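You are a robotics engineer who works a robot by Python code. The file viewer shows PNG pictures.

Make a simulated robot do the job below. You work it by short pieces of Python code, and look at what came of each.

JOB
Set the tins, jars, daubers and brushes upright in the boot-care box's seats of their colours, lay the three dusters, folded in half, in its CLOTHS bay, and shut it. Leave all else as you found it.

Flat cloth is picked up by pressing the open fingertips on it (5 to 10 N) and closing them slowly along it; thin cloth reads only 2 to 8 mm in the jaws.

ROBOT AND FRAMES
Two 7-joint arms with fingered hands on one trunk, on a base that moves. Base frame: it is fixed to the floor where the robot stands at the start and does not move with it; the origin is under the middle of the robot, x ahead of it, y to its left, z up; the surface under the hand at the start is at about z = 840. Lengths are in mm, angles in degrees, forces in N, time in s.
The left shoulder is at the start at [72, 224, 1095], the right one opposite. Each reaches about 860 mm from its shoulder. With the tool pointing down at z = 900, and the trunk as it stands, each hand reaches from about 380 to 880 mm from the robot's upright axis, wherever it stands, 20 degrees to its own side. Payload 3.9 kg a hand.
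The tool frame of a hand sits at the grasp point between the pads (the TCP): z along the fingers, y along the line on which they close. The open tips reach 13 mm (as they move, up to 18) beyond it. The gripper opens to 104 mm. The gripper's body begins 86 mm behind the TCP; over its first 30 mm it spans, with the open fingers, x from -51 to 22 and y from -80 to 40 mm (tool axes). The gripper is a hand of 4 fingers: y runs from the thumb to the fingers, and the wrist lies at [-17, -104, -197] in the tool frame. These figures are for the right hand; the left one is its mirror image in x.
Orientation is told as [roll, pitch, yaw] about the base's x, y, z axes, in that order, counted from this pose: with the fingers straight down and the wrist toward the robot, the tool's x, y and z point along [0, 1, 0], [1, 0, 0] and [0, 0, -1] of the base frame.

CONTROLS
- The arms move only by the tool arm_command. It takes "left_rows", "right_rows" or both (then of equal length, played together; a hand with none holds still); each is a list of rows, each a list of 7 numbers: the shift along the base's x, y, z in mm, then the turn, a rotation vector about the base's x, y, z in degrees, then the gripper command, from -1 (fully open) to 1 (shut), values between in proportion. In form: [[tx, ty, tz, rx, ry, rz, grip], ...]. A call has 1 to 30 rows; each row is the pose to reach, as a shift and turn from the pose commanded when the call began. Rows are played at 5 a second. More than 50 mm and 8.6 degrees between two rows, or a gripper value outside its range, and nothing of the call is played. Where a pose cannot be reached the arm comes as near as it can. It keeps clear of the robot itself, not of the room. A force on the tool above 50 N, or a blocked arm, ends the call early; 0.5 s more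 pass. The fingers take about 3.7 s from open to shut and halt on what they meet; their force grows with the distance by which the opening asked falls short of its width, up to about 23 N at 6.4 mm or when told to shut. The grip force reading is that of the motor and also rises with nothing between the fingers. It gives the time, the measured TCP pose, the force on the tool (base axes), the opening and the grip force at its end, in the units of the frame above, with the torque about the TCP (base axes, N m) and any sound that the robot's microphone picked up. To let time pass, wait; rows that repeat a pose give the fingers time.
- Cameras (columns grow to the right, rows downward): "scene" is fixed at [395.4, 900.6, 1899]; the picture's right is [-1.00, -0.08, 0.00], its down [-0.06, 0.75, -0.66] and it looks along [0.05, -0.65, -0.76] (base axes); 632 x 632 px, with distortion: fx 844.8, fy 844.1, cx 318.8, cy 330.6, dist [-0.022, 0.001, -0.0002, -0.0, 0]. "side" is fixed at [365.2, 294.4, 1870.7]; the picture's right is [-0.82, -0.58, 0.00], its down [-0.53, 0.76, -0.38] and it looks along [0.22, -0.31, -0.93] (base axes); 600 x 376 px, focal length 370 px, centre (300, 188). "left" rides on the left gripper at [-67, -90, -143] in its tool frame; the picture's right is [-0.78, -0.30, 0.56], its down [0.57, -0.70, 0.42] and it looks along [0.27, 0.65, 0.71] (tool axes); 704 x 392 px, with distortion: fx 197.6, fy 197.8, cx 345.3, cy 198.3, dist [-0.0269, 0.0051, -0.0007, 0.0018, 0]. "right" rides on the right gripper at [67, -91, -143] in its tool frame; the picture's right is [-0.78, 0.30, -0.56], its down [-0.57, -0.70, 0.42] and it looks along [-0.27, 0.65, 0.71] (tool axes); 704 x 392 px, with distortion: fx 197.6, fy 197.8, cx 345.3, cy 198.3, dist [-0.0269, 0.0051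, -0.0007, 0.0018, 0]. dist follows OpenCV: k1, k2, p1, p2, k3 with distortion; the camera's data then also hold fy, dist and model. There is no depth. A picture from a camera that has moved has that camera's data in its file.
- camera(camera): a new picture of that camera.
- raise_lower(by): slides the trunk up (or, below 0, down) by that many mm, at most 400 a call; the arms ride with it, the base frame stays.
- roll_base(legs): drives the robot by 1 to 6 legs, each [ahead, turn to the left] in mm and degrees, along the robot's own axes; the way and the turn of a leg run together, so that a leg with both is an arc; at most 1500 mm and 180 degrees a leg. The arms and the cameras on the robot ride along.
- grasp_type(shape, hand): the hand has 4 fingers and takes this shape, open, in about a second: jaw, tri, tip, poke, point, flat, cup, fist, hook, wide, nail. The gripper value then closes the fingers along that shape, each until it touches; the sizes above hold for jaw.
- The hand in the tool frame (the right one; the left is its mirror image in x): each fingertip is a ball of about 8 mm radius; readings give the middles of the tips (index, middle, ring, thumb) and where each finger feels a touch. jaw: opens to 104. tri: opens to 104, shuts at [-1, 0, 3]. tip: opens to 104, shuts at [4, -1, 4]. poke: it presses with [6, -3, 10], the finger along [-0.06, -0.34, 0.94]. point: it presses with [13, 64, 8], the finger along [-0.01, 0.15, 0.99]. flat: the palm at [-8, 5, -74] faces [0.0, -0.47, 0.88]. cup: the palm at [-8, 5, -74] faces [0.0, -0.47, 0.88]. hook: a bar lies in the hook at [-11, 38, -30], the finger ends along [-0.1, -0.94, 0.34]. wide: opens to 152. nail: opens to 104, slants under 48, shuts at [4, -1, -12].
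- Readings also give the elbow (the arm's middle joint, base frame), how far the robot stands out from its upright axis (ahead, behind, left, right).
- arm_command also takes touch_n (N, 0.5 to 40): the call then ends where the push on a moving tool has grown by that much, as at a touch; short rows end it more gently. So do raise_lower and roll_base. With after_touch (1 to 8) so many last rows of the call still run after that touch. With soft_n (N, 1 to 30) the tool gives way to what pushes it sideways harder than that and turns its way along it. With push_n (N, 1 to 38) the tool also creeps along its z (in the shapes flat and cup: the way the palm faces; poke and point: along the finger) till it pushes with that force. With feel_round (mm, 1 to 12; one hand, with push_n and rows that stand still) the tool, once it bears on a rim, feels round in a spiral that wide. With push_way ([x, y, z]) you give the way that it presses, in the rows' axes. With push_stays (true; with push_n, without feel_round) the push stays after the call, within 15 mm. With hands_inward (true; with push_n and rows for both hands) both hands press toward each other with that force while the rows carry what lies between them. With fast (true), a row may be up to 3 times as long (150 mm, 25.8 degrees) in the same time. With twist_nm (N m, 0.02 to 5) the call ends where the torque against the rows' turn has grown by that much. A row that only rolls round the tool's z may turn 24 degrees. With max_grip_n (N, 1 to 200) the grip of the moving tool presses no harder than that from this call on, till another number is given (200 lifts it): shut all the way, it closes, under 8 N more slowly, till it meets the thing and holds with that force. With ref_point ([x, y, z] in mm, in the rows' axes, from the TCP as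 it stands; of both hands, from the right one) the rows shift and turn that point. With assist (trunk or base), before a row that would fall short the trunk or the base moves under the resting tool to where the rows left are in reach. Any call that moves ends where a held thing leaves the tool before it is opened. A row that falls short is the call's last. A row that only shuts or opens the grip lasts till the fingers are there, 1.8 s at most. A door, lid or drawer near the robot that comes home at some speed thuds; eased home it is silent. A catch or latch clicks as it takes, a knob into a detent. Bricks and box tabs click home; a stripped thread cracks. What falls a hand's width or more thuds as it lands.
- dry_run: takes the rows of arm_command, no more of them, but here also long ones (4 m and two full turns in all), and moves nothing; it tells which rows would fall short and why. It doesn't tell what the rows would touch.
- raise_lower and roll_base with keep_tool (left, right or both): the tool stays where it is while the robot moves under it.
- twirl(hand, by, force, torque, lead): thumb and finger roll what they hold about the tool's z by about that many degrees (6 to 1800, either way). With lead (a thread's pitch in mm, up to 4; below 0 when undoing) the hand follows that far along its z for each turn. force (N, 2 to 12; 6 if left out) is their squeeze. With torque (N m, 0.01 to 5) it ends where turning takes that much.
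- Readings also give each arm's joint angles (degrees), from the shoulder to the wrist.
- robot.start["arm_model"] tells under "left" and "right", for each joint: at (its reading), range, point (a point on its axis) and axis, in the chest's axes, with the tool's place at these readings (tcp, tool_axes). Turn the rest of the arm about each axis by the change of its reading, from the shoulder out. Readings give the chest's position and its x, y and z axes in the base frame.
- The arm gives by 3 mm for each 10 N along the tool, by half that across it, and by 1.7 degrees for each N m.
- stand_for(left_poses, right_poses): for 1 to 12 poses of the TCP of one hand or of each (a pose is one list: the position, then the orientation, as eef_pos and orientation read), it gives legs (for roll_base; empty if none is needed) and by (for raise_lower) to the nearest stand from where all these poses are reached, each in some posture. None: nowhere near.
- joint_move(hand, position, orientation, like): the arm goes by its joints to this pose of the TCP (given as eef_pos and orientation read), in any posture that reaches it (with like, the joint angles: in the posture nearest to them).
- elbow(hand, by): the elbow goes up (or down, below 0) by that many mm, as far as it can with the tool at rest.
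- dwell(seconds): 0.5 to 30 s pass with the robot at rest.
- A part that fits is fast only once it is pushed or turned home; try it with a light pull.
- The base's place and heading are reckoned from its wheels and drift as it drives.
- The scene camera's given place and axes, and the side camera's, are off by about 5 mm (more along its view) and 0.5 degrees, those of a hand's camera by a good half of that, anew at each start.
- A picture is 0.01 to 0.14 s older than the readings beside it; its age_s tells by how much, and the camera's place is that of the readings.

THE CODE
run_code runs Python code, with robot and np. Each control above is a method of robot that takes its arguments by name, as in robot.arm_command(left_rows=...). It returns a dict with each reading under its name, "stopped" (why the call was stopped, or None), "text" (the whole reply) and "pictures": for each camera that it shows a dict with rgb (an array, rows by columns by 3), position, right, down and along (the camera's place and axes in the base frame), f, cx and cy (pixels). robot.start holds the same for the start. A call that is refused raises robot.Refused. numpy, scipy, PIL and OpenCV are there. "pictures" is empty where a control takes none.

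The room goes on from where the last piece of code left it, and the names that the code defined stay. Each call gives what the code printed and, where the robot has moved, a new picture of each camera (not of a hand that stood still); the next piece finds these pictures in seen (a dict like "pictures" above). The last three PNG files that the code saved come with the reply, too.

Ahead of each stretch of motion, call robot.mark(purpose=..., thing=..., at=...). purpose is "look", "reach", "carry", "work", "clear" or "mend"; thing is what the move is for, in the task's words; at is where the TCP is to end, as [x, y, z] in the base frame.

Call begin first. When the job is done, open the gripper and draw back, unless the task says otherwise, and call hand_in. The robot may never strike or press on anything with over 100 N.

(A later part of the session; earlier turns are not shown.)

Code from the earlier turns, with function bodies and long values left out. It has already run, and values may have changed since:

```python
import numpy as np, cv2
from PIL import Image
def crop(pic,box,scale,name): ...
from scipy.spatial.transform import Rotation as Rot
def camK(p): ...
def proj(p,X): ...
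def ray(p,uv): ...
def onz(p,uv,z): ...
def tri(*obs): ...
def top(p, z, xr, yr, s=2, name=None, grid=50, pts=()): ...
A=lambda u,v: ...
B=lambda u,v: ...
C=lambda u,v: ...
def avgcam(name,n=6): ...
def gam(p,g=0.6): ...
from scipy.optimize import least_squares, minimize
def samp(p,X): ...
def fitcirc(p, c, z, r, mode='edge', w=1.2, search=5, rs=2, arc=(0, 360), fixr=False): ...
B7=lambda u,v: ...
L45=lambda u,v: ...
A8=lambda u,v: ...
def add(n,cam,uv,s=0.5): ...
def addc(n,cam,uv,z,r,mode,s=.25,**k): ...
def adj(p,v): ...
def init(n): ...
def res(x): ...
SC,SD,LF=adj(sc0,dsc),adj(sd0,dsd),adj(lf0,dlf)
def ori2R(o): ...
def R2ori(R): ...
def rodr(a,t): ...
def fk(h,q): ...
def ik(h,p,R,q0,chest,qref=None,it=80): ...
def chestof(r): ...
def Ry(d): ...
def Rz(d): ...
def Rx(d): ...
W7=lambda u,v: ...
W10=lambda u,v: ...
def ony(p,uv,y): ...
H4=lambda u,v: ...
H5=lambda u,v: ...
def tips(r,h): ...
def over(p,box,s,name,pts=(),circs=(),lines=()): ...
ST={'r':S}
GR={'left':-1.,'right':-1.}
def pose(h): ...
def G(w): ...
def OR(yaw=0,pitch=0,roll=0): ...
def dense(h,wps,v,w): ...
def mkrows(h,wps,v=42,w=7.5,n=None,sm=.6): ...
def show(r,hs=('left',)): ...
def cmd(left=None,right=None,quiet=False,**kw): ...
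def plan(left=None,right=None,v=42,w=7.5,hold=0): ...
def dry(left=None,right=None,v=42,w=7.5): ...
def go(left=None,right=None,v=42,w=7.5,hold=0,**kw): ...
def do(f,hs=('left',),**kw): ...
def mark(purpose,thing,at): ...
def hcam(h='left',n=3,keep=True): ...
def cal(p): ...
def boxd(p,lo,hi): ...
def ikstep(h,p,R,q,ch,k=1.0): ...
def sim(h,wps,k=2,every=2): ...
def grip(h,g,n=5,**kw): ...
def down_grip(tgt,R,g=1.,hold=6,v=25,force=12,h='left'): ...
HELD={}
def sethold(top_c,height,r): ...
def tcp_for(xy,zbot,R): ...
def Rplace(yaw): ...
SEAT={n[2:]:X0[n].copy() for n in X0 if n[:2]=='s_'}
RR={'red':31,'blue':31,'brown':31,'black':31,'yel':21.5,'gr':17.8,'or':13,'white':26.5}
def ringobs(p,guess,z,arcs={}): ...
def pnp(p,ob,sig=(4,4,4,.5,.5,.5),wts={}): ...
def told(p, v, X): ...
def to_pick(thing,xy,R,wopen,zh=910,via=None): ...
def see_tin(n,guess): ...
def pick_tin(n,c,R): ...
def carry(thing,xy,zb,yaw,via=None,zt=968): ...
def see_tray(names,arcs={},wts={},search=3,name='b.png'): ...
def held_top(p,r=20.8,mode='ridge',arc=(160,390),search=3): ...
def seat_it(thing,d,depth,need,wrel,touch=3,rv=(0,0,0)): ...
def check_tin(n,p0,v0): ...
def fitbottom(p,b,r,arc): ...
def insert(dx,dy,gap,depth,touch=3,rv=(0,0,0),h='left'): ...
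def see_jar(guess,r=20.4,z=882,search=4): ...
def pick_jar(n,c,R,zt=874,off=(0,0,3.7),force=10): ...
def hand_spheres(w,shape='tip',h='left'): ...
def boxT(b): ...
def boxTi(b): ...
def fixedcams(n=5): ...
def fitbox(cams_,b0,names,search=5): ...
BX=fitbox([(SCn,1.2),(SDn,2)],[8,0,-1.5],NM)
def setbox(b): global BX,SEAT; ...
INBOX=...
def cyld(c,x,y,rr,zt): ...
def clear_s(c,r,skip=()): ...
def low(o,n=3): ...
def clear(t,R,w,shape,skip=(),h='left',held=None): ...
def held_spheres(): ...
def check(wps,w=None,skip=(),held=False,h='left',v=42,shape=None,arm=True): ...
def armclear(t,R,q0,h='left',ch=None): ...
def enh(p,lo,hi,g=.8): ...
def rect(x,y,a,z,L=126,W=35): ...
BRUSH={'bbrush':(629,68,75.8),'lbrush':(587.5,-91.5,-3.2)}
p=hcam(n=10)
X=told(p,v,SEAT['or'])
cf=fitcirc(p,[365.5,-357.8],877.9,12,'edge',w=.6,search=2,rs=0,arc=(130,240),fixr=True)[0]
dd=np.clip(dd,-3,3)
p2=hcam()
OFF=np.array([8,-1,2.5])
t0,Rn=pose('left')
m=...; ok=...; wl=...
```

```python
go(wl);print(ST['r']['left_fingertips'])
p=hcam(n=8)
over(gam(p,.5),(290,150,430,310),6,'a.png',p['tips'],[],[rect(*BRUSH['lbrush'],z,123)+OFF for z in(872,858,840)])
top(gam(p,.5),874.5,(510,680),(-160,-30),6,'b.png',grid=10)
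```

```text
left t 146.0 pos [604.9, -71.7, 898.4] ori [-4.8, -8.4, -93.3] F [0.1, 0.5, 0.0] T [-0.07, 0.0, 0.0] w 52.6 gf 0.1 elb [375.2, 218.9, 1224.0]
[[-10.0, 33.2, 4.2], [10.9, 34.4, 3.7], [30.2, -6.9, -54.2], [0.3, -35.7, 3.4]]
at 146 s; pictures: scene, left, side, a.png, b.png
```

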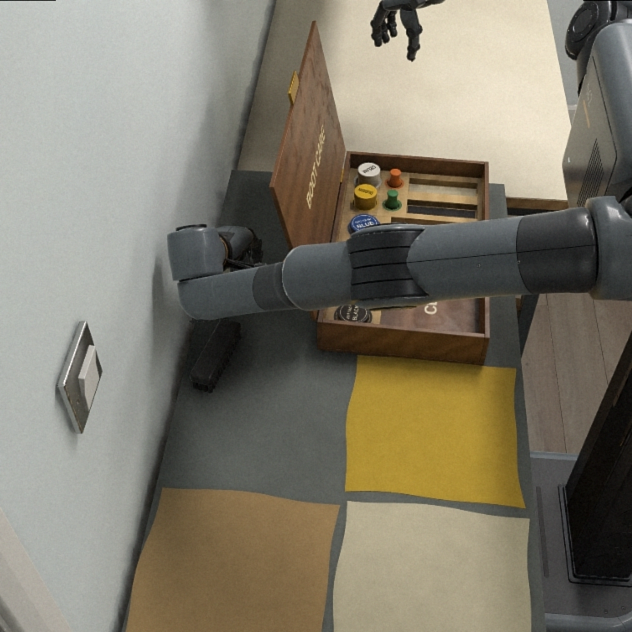

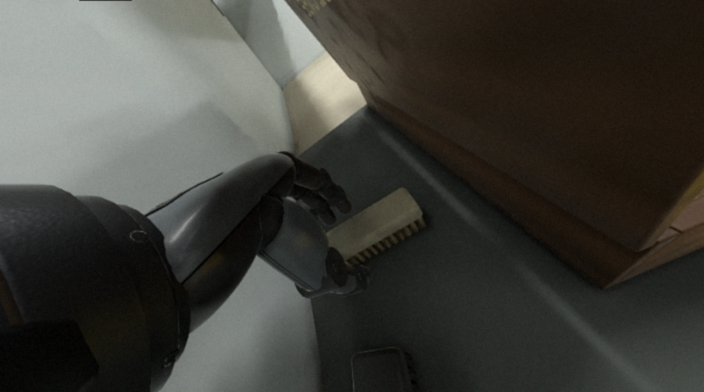

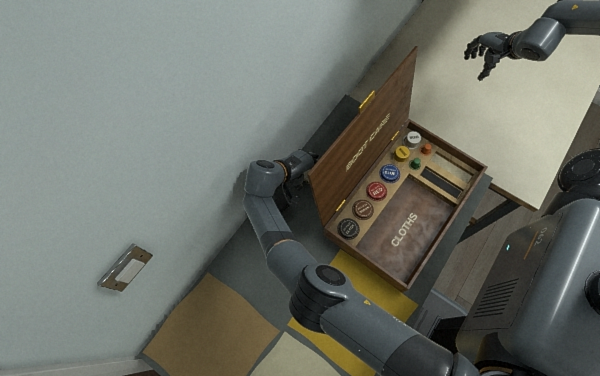

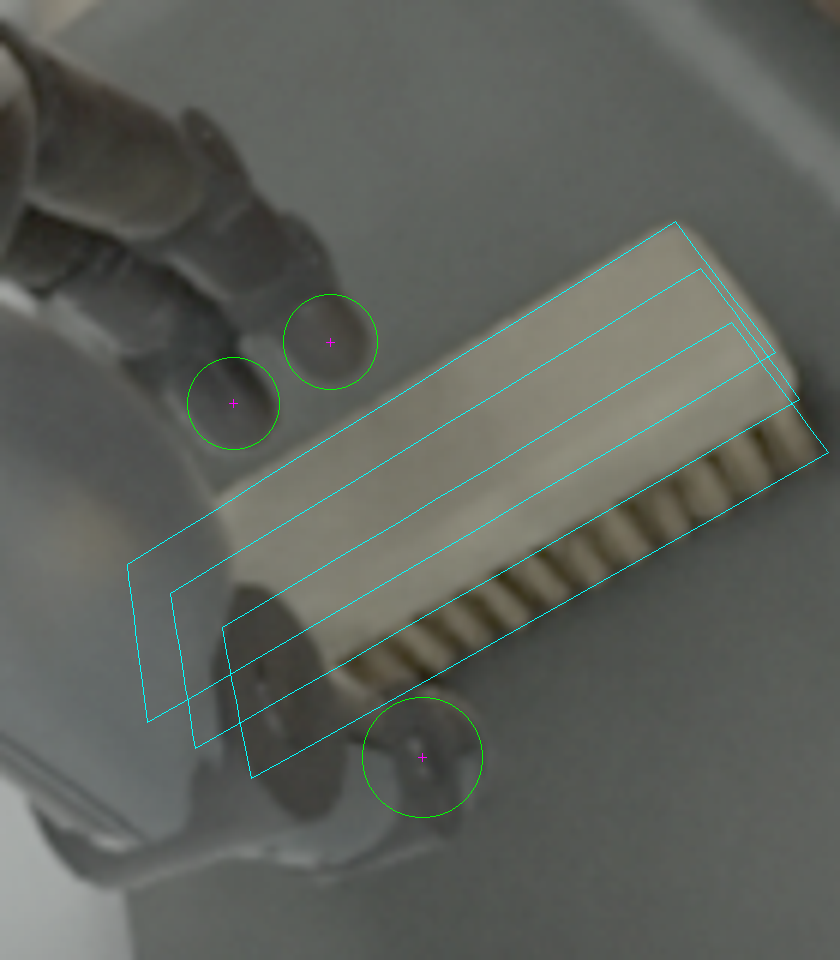

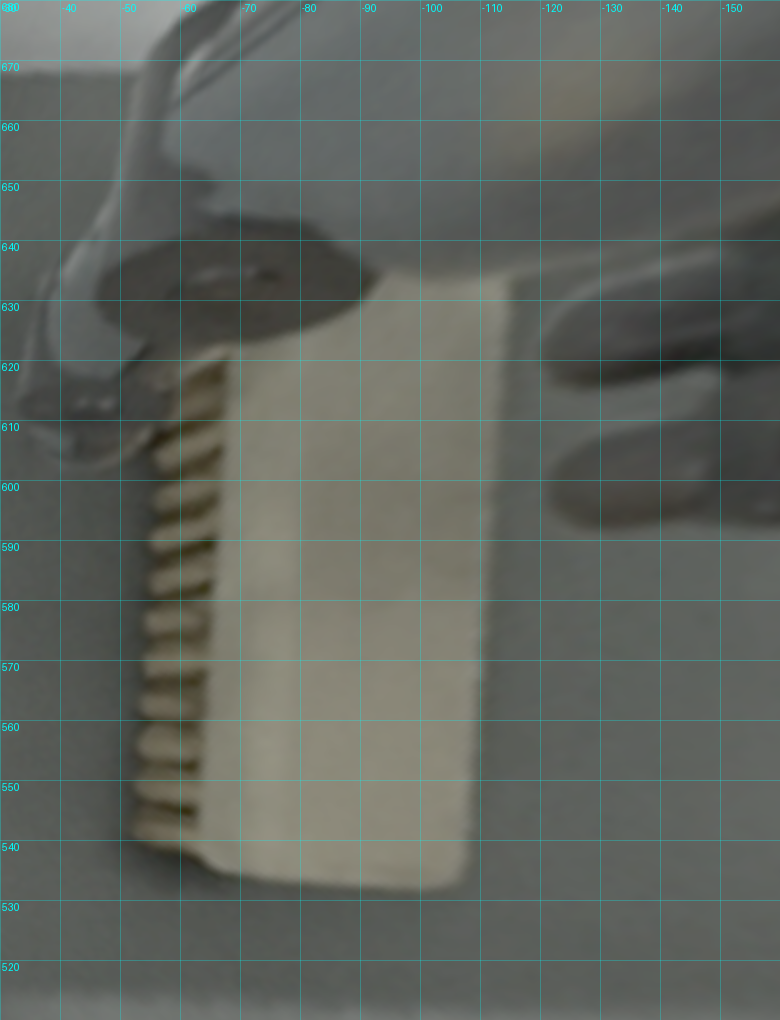

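```python
RT=OR(-94.4,-5,-4.5);mid=np.array([604.5,-95.4,866.8]);tg=mid-RT@[0,-1,3.6]
wl=[(tg+[0,0,19],RT),(tg,RT)]
ok,m=check(wl,skip=['lbrush'],v=12)
mark('reach','light brush',tg)
rows=mkrows('left',wl,v=12);last=rows[-1].copy();last[6]=1
r=cmd(left=np.vstack([rows,rows[-1:],[last]*3]),max_grip_n=14);print(r['left_fingertips'])
p=hcam(n=8);PB0=p
top(gam(p,.5),874.5,(510,680),(-160,-30),6,'b.png',grid=10)
over(gam(p,.5),(290,130,450,300),6,'a.png',p['tips'],[],[rect(594.5,-94.7,-4.4,z,124) for z in(874.5,861.5,842.5)])
```

```text
6 rows; hand {'lid': (8.8, 2), 'table': (13.5, 5), 'wall': (14.7, 3), 'bbrush': (40.1, 0)} arm {'wall': (15.0, 2), 'lid': (19.8, 5)} 
left t 149.6 pos [604.7, -96.2, 869.8] ori [-4.3, -4.9, -94.5] F [-0.2, 0.0, 0.0] T [0.0, -0.04, 0.02] w 29.8 gf 13.5 elb [361.8, 174.0, 1189.8]
    left_mean force: [-0.16, 0.24, 0.13]
    left_touch: [[-9.3, 16.8, 4.3], [11.4, 16.6, 2.5], -, [0.0, -19.1, 3.4]]
    right_mean force: [-0.09, -0.34, 0.59]
[[-9.0, 22.1, 3.6], [10.5, 22.2, 4.4], [30.7, -6.5, -61.5], [0.2, -25.0, 2.0]]
at 150 s; pictures: scene, left, side, b.png, a.png
```

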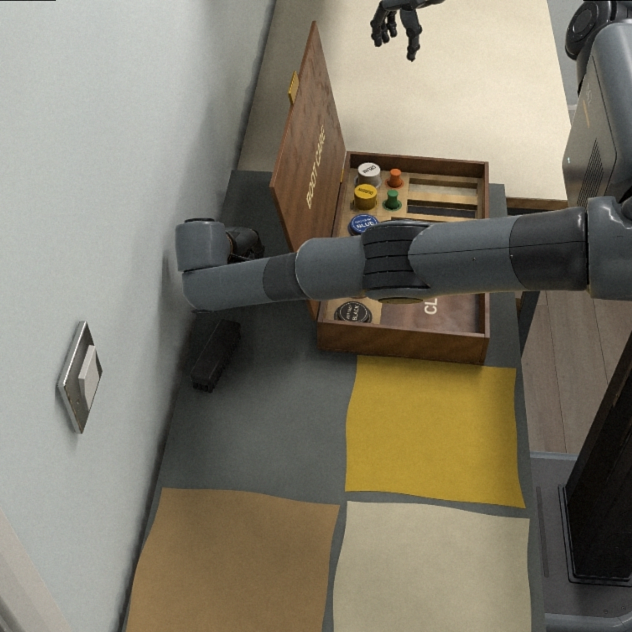

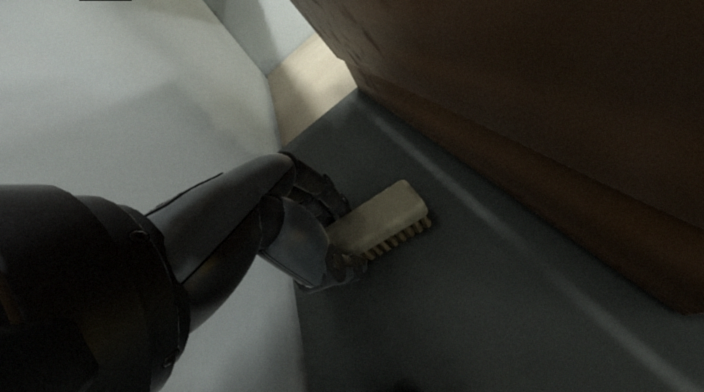

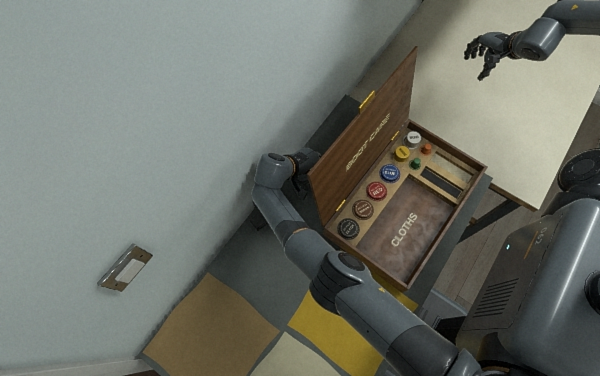

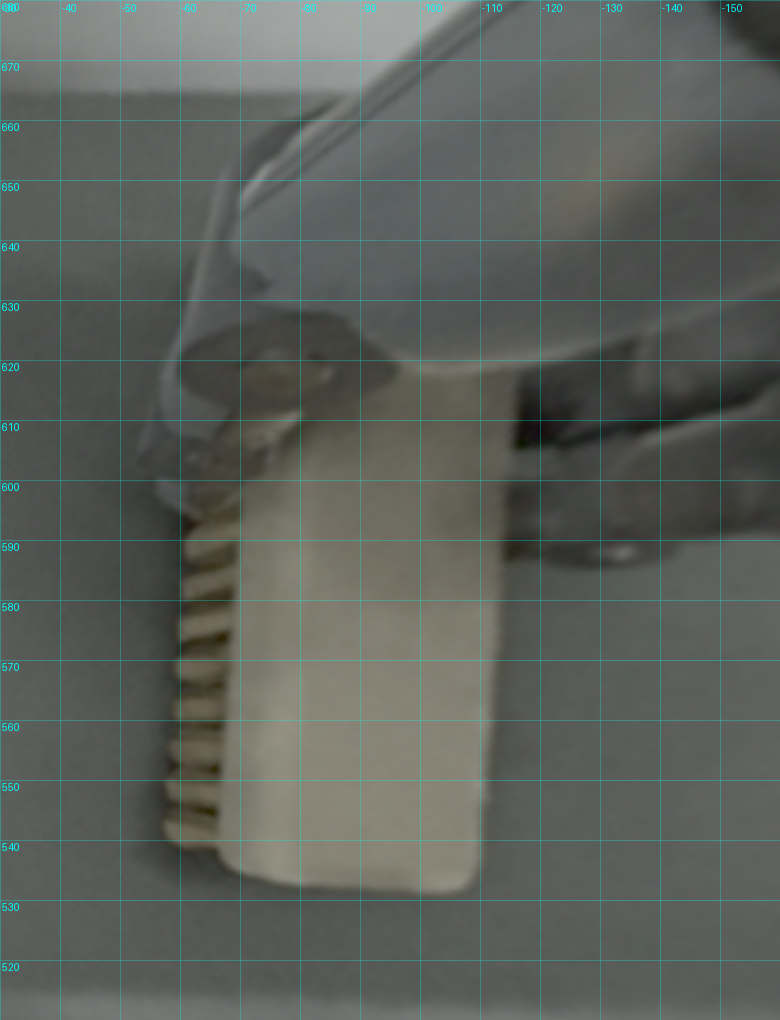

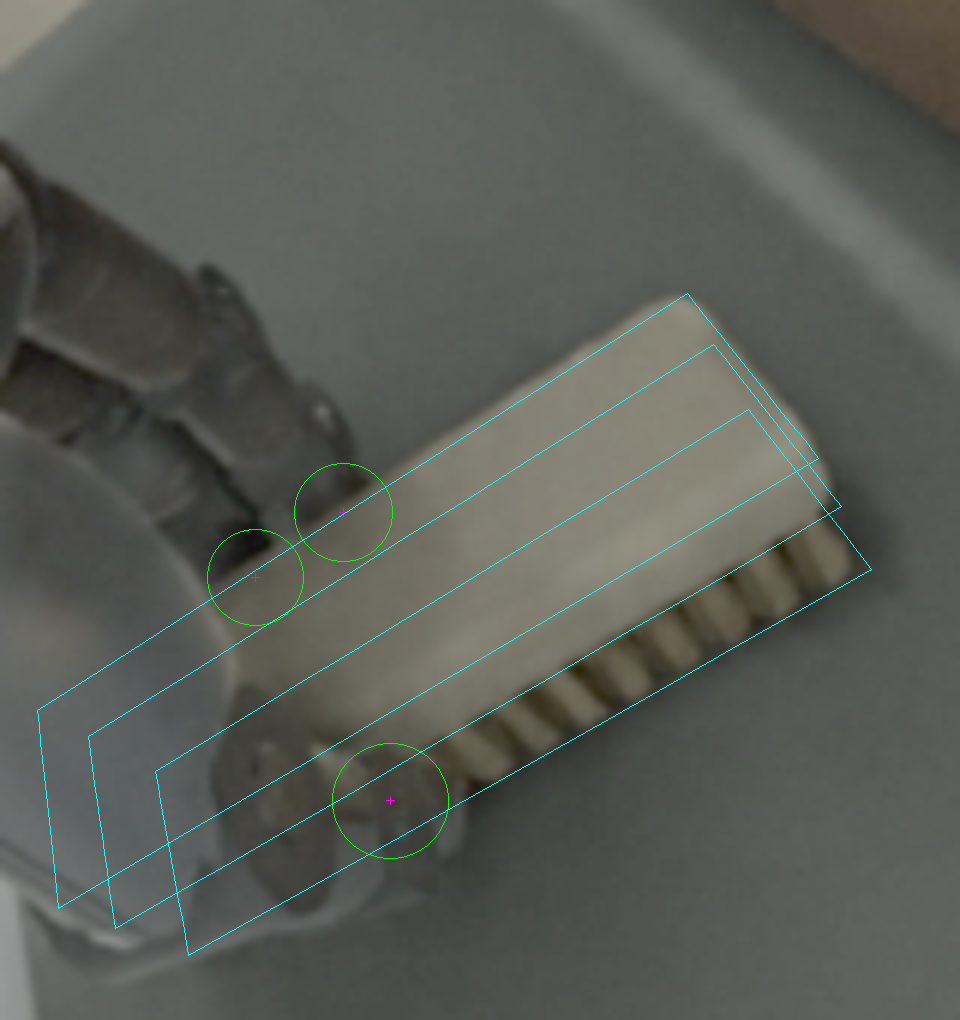

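```python
BL,BW,BH=124,35.5,32
def setbrush(cb,ang):
    t,R=pose('left');HELD.clear();HELD.update(B=R.T@(np.array(cb)-t),A=R.T@Rz(ang),Rp=R)
    sp=[[*(HELD['B']+HELD['A']@[x,y,z]),2] for x in np.linspace(-BL/2+2,BL/2-2,9) for y in(-BW/2+2,BW/2-2) for z in(2,BH-2)]
    HELD['sph']=np.array(sp)
def brush_tcp(cb,ang,tilt):
    R=Rz(ang)@Rx(-tilt)@HELD['A'].T;return np.array(cb)-R@HELD['B'],R
def brush_lines(t,R,zs=(0,19,32),d=np.zeros(3),dR=np.eye(3)):
    return [t+(HELD['B']+(rect(0,0,0,z,BL,BW)@dR.T+d)@HELD['A'].T)@R.T for z in zs]
def slot_rect(k):
    y0,y1={'l':(-344,-382.5),'b':(-282,-320.5)}[k]
    return boxT(BX)([[203.5,y0,873.6],[331,y0,873.6],[331,y1,873.6],[203.5,y1,873.6],[203.5,y0,873.6]])
setbrush([593.8,-95.9,842.5],-4.6);del BRUSH['lbrush']
OFF=np.array([7,0.5,3]);t0,Rn=pose('left')
sc_=slot_rect('l')[:4].mean(0)+OFF
tg,Rp=brush_tcp(sc_+[0,1,16],BX[2],12)
tin,_=brush_tcp(sc_+[0,0,-5],BX[2],12)
print('final',R2ori(Rp),clear(tin,Rp,30,'tri'),clear(tin+[0,1.5,0],Rp,40,'tri'))
Rl=brush_tcp(sc_,8,0)[1]
wl=[(t0+[1,14,26],None,None,20),([603,10,922],None),([575,125,945],Rl),([440,150,970],Rl),([330,60,975],Rl),([300,-240,965],brush_tcp(sc_,0,8)[1]),(tg+[4,12,28],Rp),(tg,Rp,None,20)]
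ok,m=check(wl,w=30,held=True,skip=['table'])
```

```text
final [ -4.3 -16.9 -92.4] {'tray2': 3.5, 'right': 4.4, 'od': 32.2} {'right': 1.7, 'tray2': 2.1, 'od': 32.1}
27 rows; hand {'front': (9.2, 26), 'lid': (10.8, 1), 'right': (11.0, 26), 'tray2': (12.7, 26)} arm {'wall': (14.0, 1), 'lid': (21.3, 0)}
at 150 s; pictures: scene, side
```

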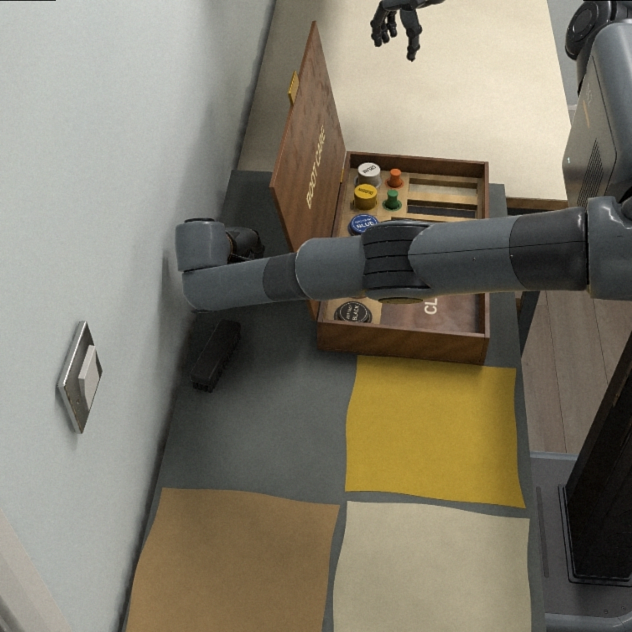

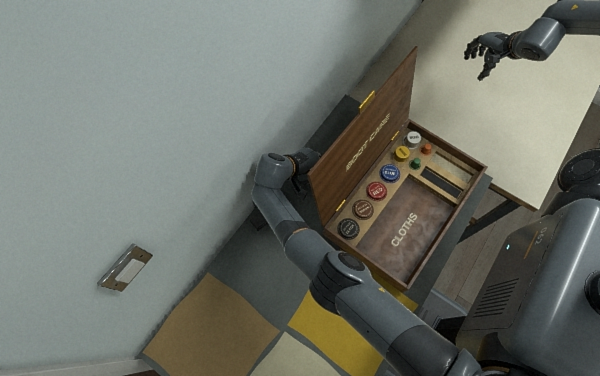

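```python
mark('carry','light brush',tg);go(wl)
p=hcam(n=5);t,R=pose('left');v=np.array([-6.3,-1,-3.5,.1,.35,-.1])
tl=lambda L:[told(p,v,x) for x in L]
over(gam(p),(290,90,520,330),5,'a.png',[],[(told(p,v,SEAT[n]),RR[n]) for n in('gr','or')],brush_lines(t,R)+[tl(slot_rect('l')),tl(slot_rect('b'))])
top(gam(adj(p,v)),873.6,(180,400),(-420,-240),5,'b.png',grid=0,pts=list(slot_rect('l')[:4,:2])+list(slot_rect('b')[:4,:2])+[(*SEAT[n][:2],RR[n]) for n in RR])
```

```text
left t 155.4 pos [287.1, -348.1, 919.4] ori [-4.4, -16.7, -92.1] F [0.1, 0.4, -0.4] T [-0.04, 0.0, -0.01] w 29.6 gf 13.7 elb [356.9, 114.8, 1232.1]
    left_touch: [[-9.0, 17.0, 4.1], [10.6, 15.8, 3.0], -, [-0.6, -18.5, 3.2]]
at 155 s; pictures: scene, left, side, a.png, b.png
```

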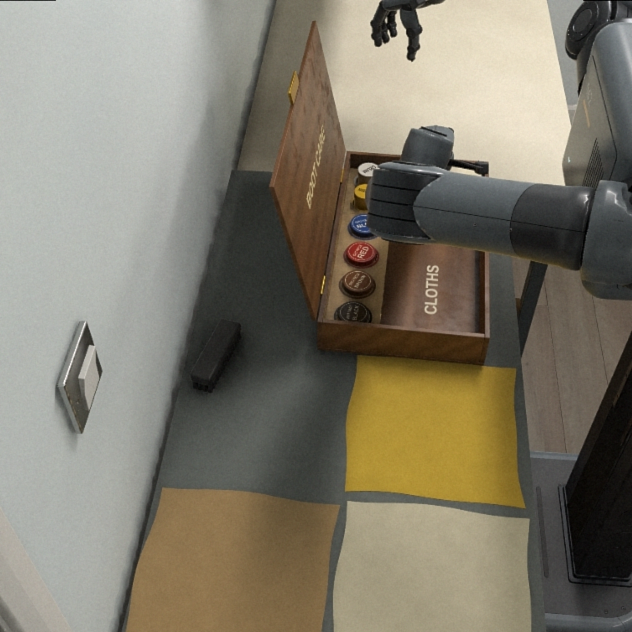

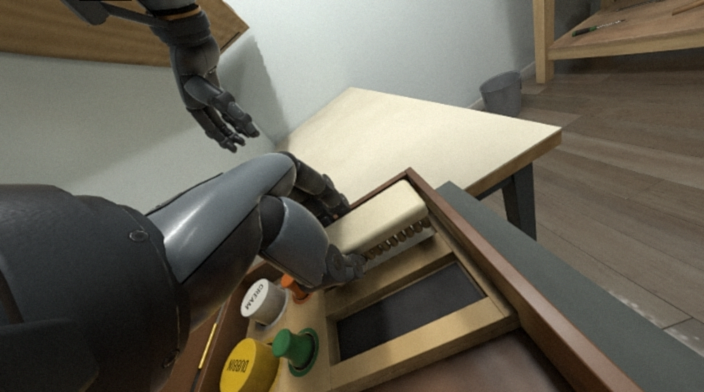

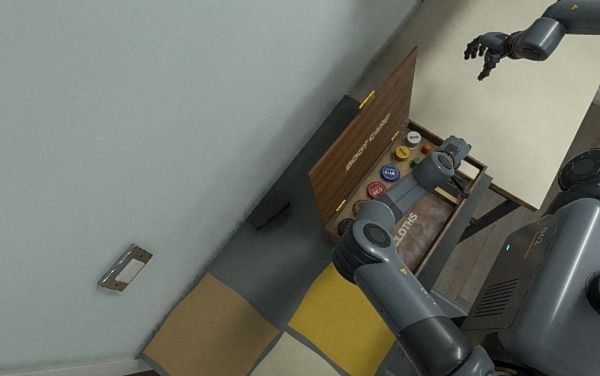

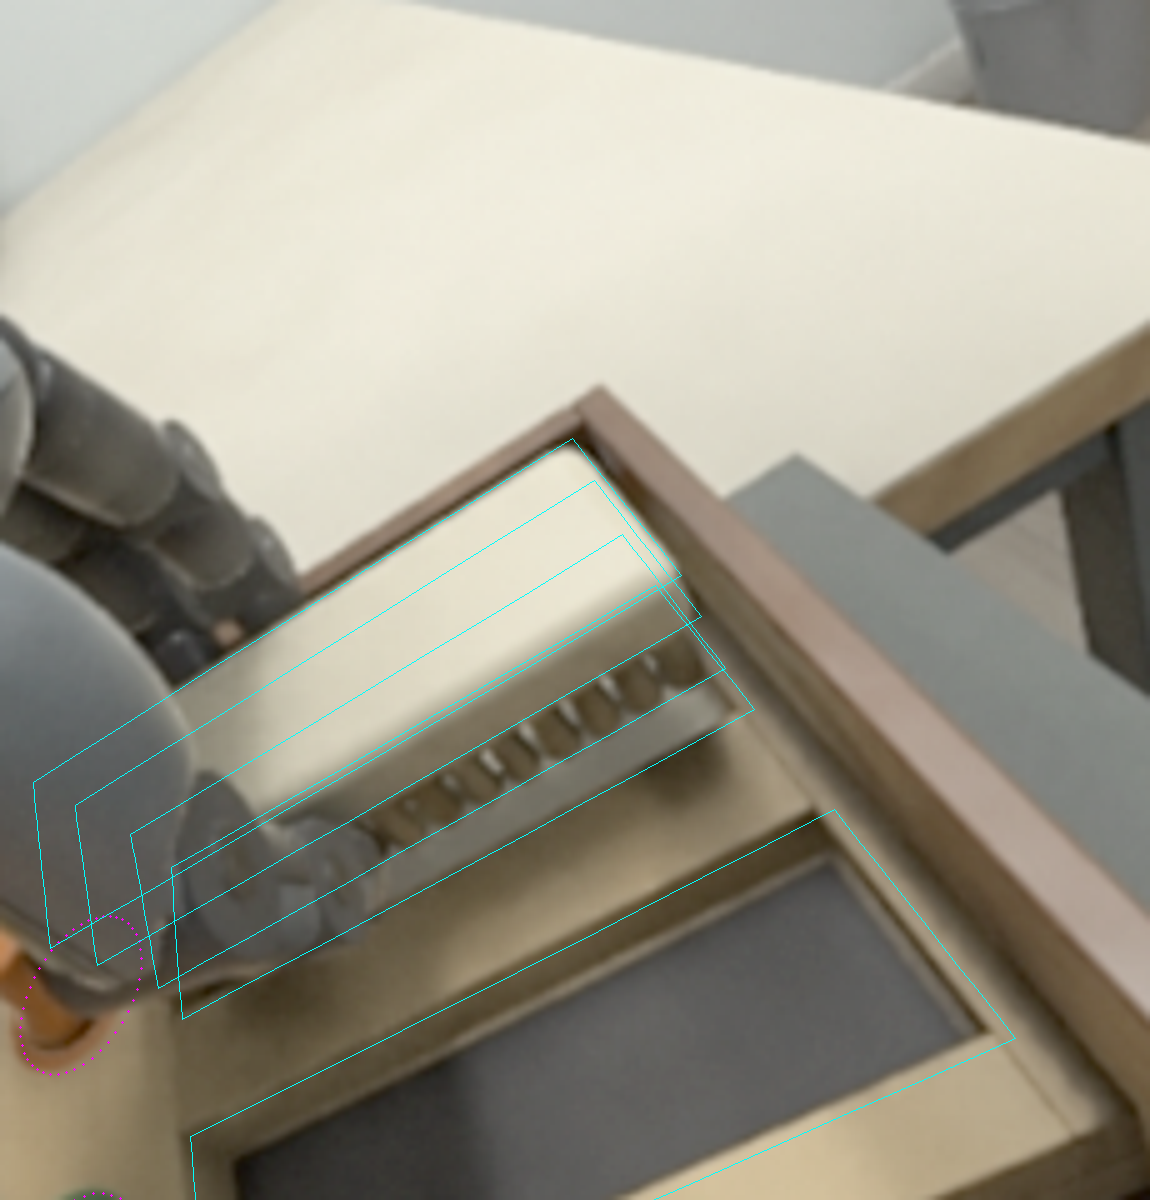

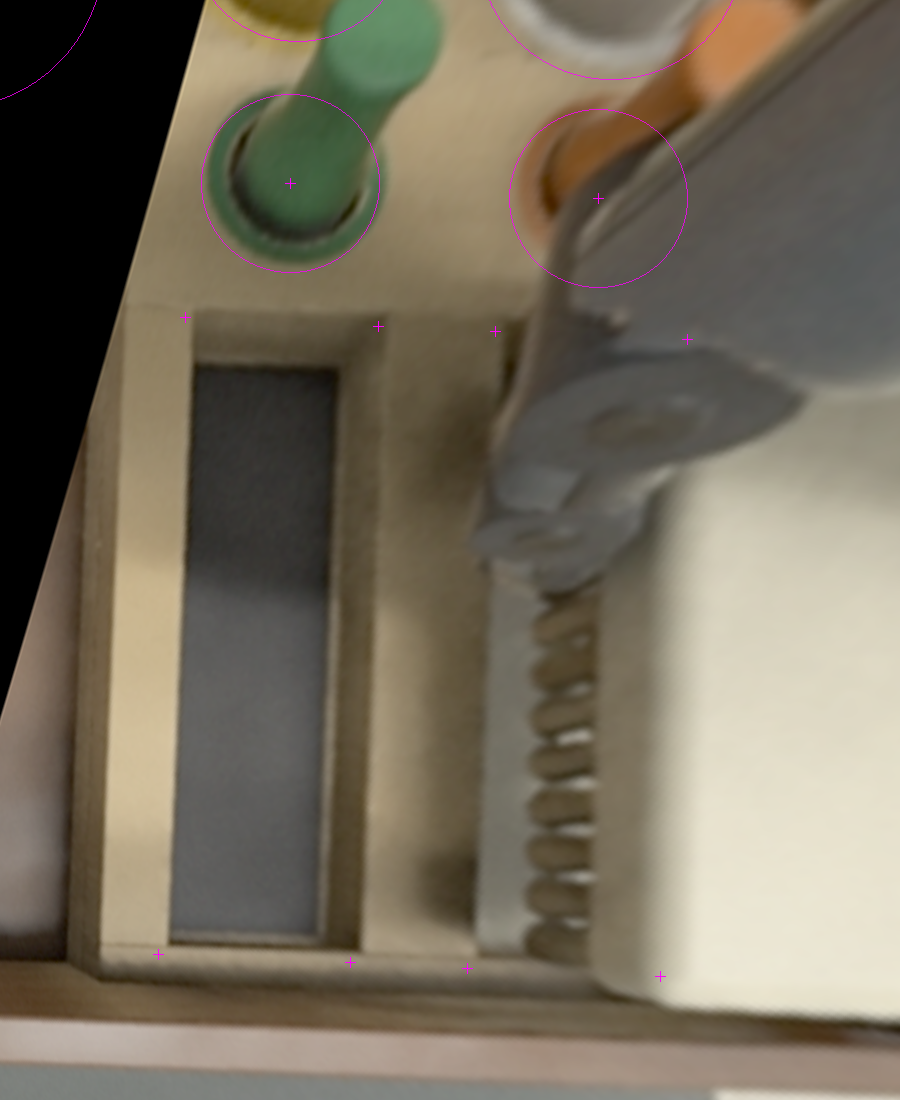

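```python
def pnp_pts(p,obs,sig=(5,5,5,.6,.6,.6),v0=np.array([-6,-2,-3,0,.3,0])):
    def f(v):
        q=adj(p,v);return np.r_[(v-v0)/np.array(sig),np.concatenate([(proj(q,X)-uv)/s for X,uv,s in obs])]
    o=least_squares(f,v0);print('pnp',np.round(o.x,2).tolist(),'res',o.fun[6:]);return o.x
def edge_refine(p,v,segs,extra=[],reach=2.5,it=3):
    # segs: world segments (A,B); finds the strongest colour step across each, refits the camera
    for k in range(it):
        q=adj(p,v);obs=[]
        for A_,B_ in segs:
            A_,B_=np.array(A_,float),np.array(B_,float);L=np.linalg.norm(B_-A_);u=(B_-A_)/L;n=np.array([-u[1],u[0],0]);m=max(1,int(L/25))
            for j in range(m):
                S_=A_+np.outer(np.linspace(j/m,(j+1)/m,12),B_-A_);ds=np.arange(-reach,reach+.01,.1)
                g=[np.linalg.norm((samp(q,S_+n*(d+.6))-samp(q,S_+n*(d-.6))).mean(0)) for d in ds];d=ds[int(np.argmax(g))]
                if max(g)>7 and abs(d)<reach-.05:obs.append((S_.mean(0),n,proj(q,S_.mean(0)+n*d)))
        def f(x):
            qq=adj(p,x);r=[(x-np.array([-6,-2,-3,0,.3,0]))/np.array([5,5,5,.6,.6,.6])]
            r.append([((onz(qq,uv,X[2])-X)@n)/.25 for X,n,uv in obs])
            for X,uv,s in extra:r.append((proj(qq,X)-uv)/s)
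            return np.concatenate(r)
        o=least_squares(f,v,loss='soft_l1');v=o.x;reach=1.2
    print('v',v.round(2).tolist(),'res mm',(o.fun[6:6+len(obs)]*.25).round(1));return v
def sub(A_,B_,a,b):return (A_+(B_-A_)*a,A_+(B_-A_)*b)
q=adj(p,v);T5=lambda u,w:proj(q,[400-w/5,-240-u/5,873.6])
sb,sl=slot_rect('b'),slot_rect('l')
cg=fitcirc(q,SEAT['gr']+[1.5,-1.3,0],873.6,17.8,'edge',w=.9,search=2,rs=0,arc=(60,280),fixr=True)
obs=[(sb[1],T5(194,311),.5),(sb[0],T5(168,942),.5),(sb[3],T5(361,951),.5),(sl[1],T5(503,320),.7),(sl[0],T5(476,955),.5),(SEAT['gr'],cg[1],.3)]
v=pnp_pts(p,obs)
v=edge_refine(p,v,[sub(sb[0],sb[1],.05,.95),sub(sb[3],sb[2],.05,.6),sub(sl[0],sl[1],.05,.55),sub(sb[0],sb[3],.1,.9),sub(sb[1],sb[2],.1,.7)],[obs[-1]],reach=1.5)
top(gam(adj(p,v)),873.6,(180,400),(-420,-240),5,'b.png',grid=0,pts=list(sl[:4,:2])+list(sb[:4,:2])+[(*SEAT[n][:2],RR[n]) for n in RR])
SL=np.array(tl(sl));print(SL,'centre',SL[:4].mean(0),'angle',np.degrees(np.arctan2(*(SL[1]-SL[0])[[1,0]])),'slope',np.degrees((SL[1,2]-SL[0,2])/127.5))
Bl=brush_lines(t,R,(0,))[0];print(Bl,Bl[:4].mean(0),np.degrees(np.arctan2(*(Bl[1]-Bl[0])[[1,0]])))
im=Image.new('RGB',(1600,800));box=(345,160,445,260)
im.paste(over(gam(p),box,8,None,[],[],brush_lines(t,R)),(0,0));im.paste(over(gam(PB0,.45),box,8,None,[],[],brush_lines(PB0['tcp'],PB0['R'])),(800,0));im.save('a.png')
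```

```text
pnp [-8.32, 0.86, -2.34, 0.27, 0.36, -0.34] res [-0.6  0.7  0.2 -0.4  0.   0.6  0.3  0.1 -0.2 -0.2  0.2 -0.5]
v [-8.26, 1.55, -4.16, -0.24, 0.26, -0.22] res mm [ 0.1 -0.  -0.   0.  -0.3 -0.4  0.3  0.1 -0.   0.1]
[[ 215.8 -334.5  877.2]
 [ 343.2 -339.6  877.7]
 [ 341.7 -378.1  877.6]
 [ 214.3 -373.   877. ]
 [ 215.8 -334.5  877.2]] centre [ 278.7 -356.3  877.4] angle -2.279971269312963 slope 0.2513670583315691
[[ 213.3 -368.8  896.5]
 [ 337.2 -373.6  896.4]
 [ 338.6 -338.9  889.1]
 [ 214.7 -334.   889.3]
 [ 213.3 -368.8  896.5]] [ 275.9 -353.8  892.8] -2.226622891587468
at 155 s; pictures: b.png, a.png
```

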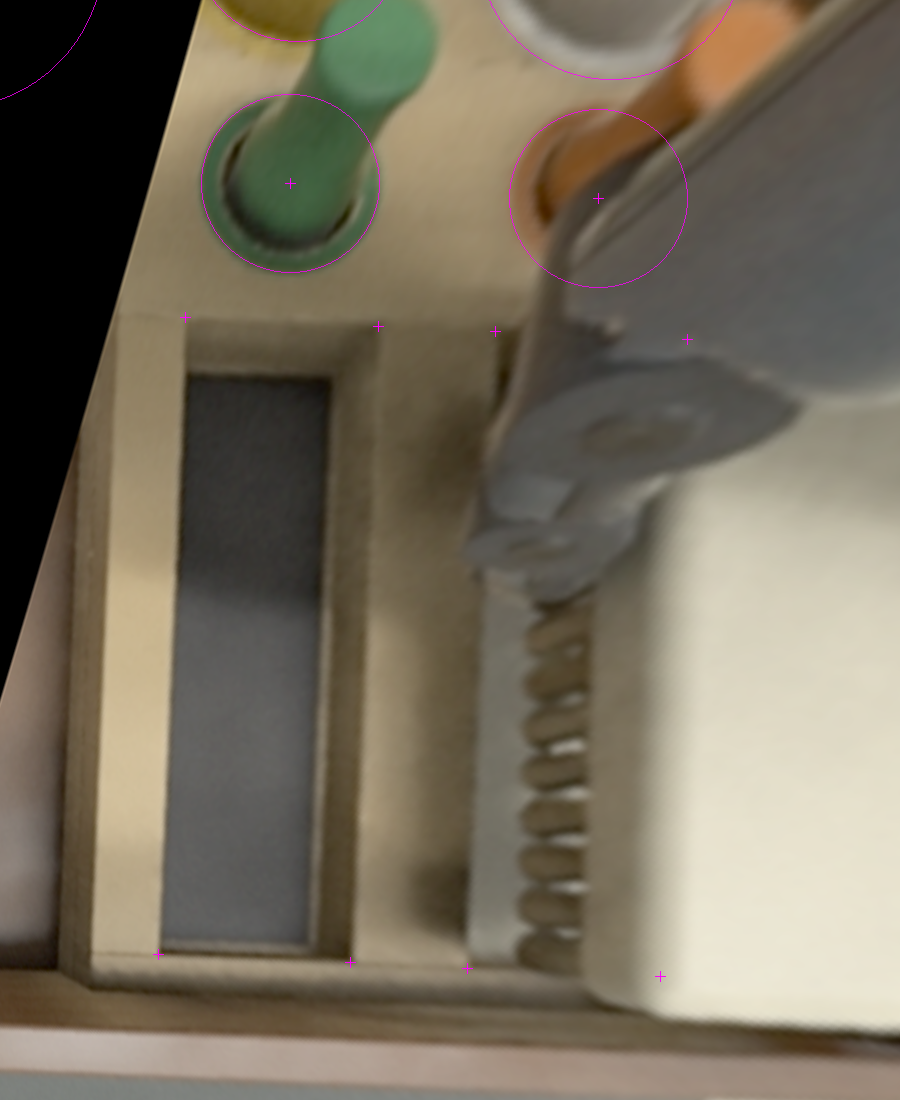

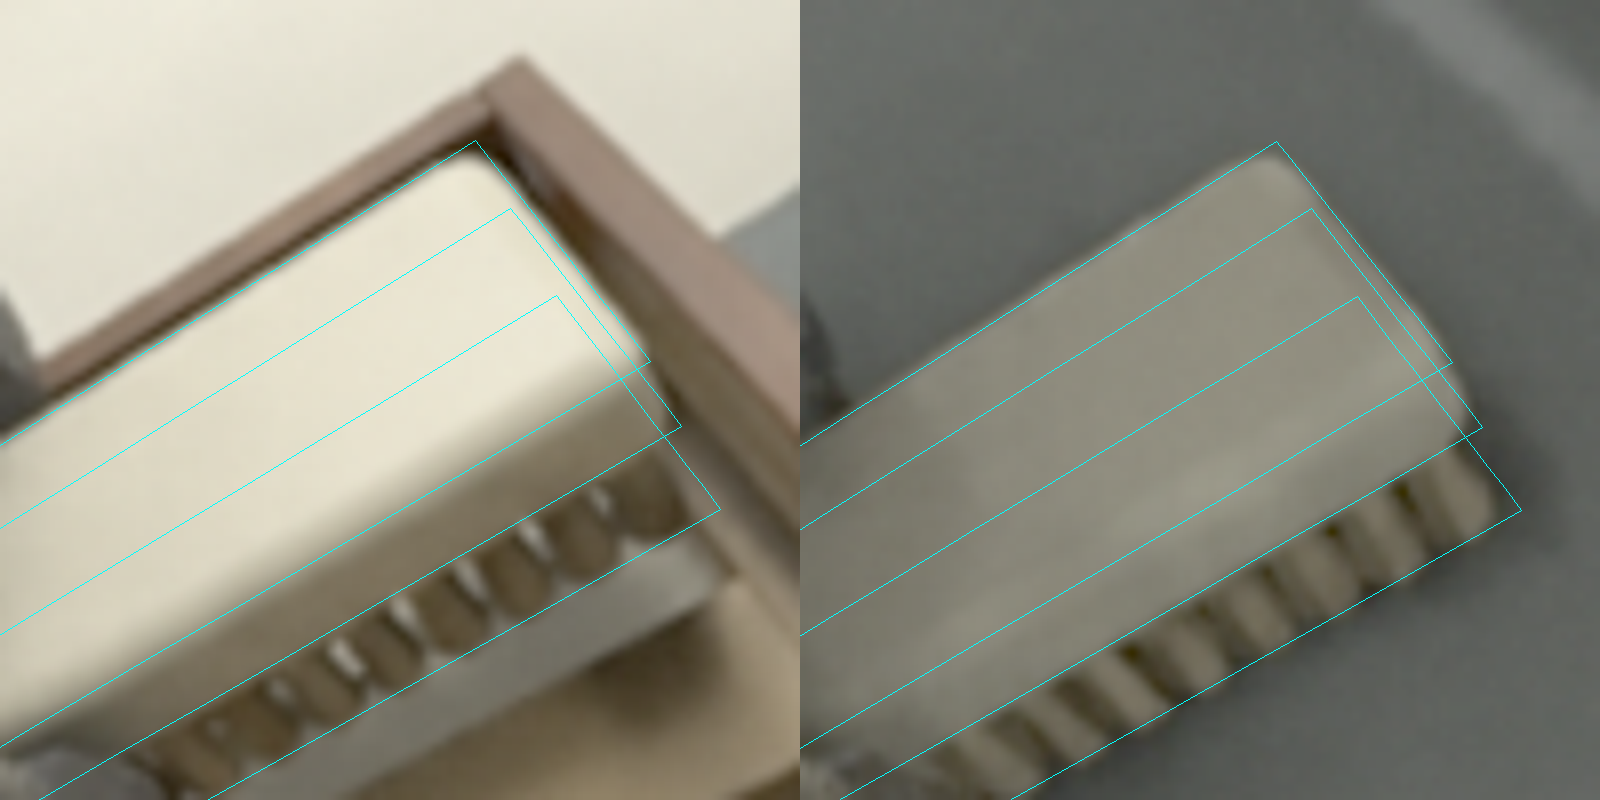

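```python
mark('carry','light brush',t+[2.5,-3.1,-22])
r=insert(2.5,-3.1,11.8,10.5,touch=2.5)
p=hcam(n=5);t,R=pose('left')
over(gam(p),(320,160,470,300),7,'a.png',[],[],brush_lines(t,R,(0,32))+[tl(sl)])
```

```text
STOPPED: stopped in row 8 (left hand): the force on the tool changed by as much as was asked; the commanded pose now lies on the row's line, as far along as the tool got
left t 157.5 pos [289.6, -351.8, 902.9] ori [-4.3, -16.7, -92.1] F [0.0, -0.1, -0.5] T [-0.03, -0.01, -0.03] w 29.5 gf 13.9 elb [351.9, 112.0, 1215.0]
    left_touch: [[-8.8, 16.7, 3.8], [11.7, 15.8, 3.2], -, [-0.6, -18.7, 2.3]]
moved [  2.5  -3.7 -16.5] into seat 4.7
at 158 s; pictures: scene, left, side, a.png
```

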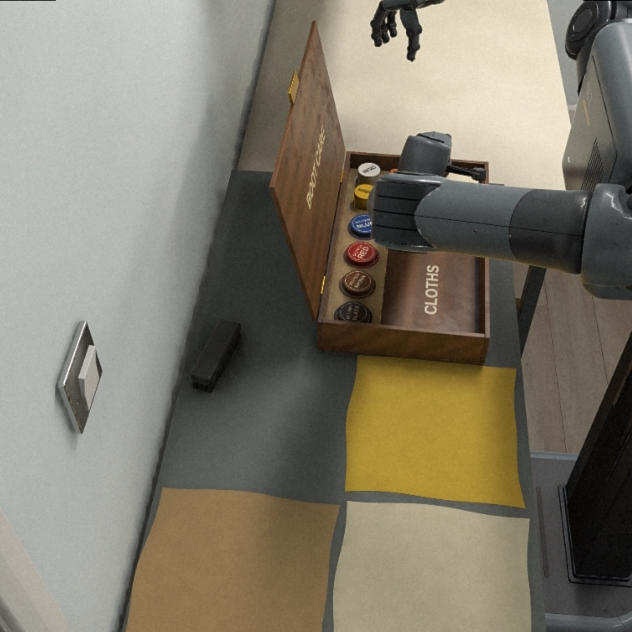

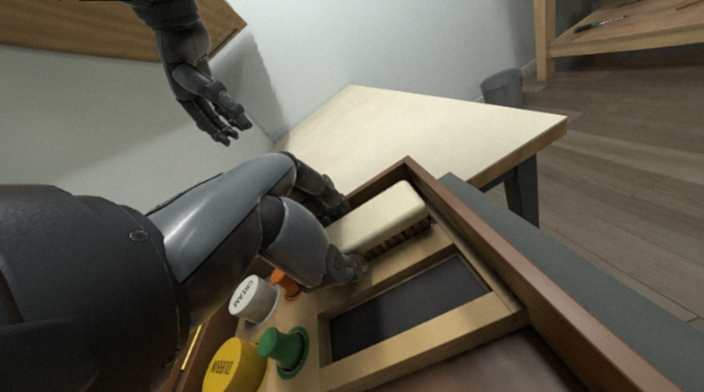

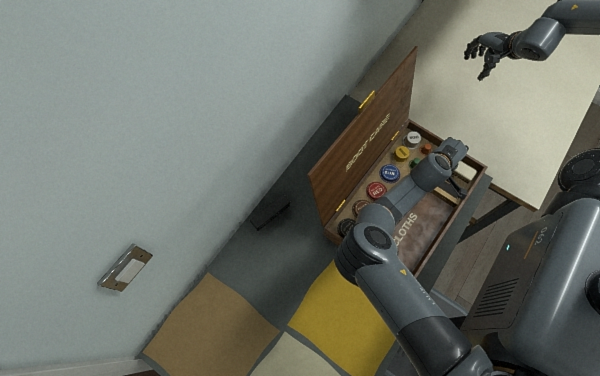

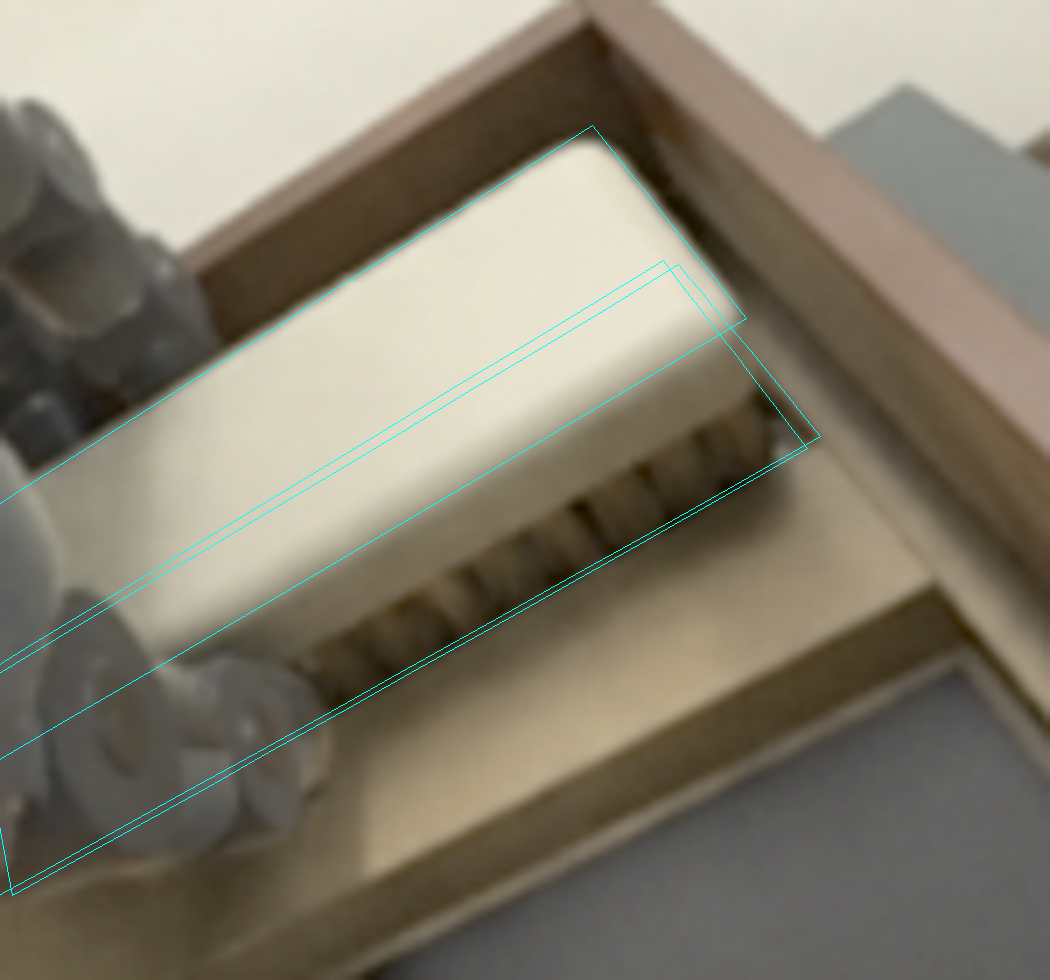

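```python
t,R=pose('left');cb=t+R@HELD['B'];print(cb,SL[:4].mean(0))
tg,Rp=brush_tcp([278.5,-356.3,cb[2]],-2.3,9.5)
rv=Rot.from_matrix(Rp@R.T).as_rotvec(degrees=True);d=tg-t;print(d,rv)
mark('carry','light brush',tg-[0,0,8])
r=cmd(left=[[*d,*rv,1]]*2+[[d[0],d[1],d[2]-z,*rv,1] for z in(1.5,3,4.5,6,7.5)],touch_n=3)
t,R=pose('left');print(brush_lines(t,R,(0,))[0][:4])
p=hcam(n=5);over(gam(p),(320,160,470,300),7,'a.png',[],[],brush_lines(t,R,(0,32))+[tl(sl)])
```

```text
[ 278.5 -357.5  876.3] [ 278.7 -356.3  877.4]
[-0.   0.1  0.2] [ 2.3 -0.1 -0.1]
STOPPED: stopped in row 5 (left hand): the force on the tool changed by as much as was asked; the commanded pose now lies on the row's line, as far along as the tool got
left t 158.9 pos [290.7, -350.6, 903.2] ori [-4.5, -14.9, -92.0] F [0.5, 1.7, 1.1] T [-0.1, 0.0, -0.03] w 29.2 gf 14.3 elb [351.0, 104.0, 1228.1]
    left_touch: [[-9.0, 17.7, 3.9], [10.6, 16.2, 3.2], -, [-0.2, -18.3, 3.1]]
[[ 216.9 -370.6  879.7]
 [ 340.8 -375.3  879.3]
 [ 342.1 -340.3  873.2]
 [ 218.2 -335.7  873.6]]
at 159 s; pictures: scene, side, a.png
```

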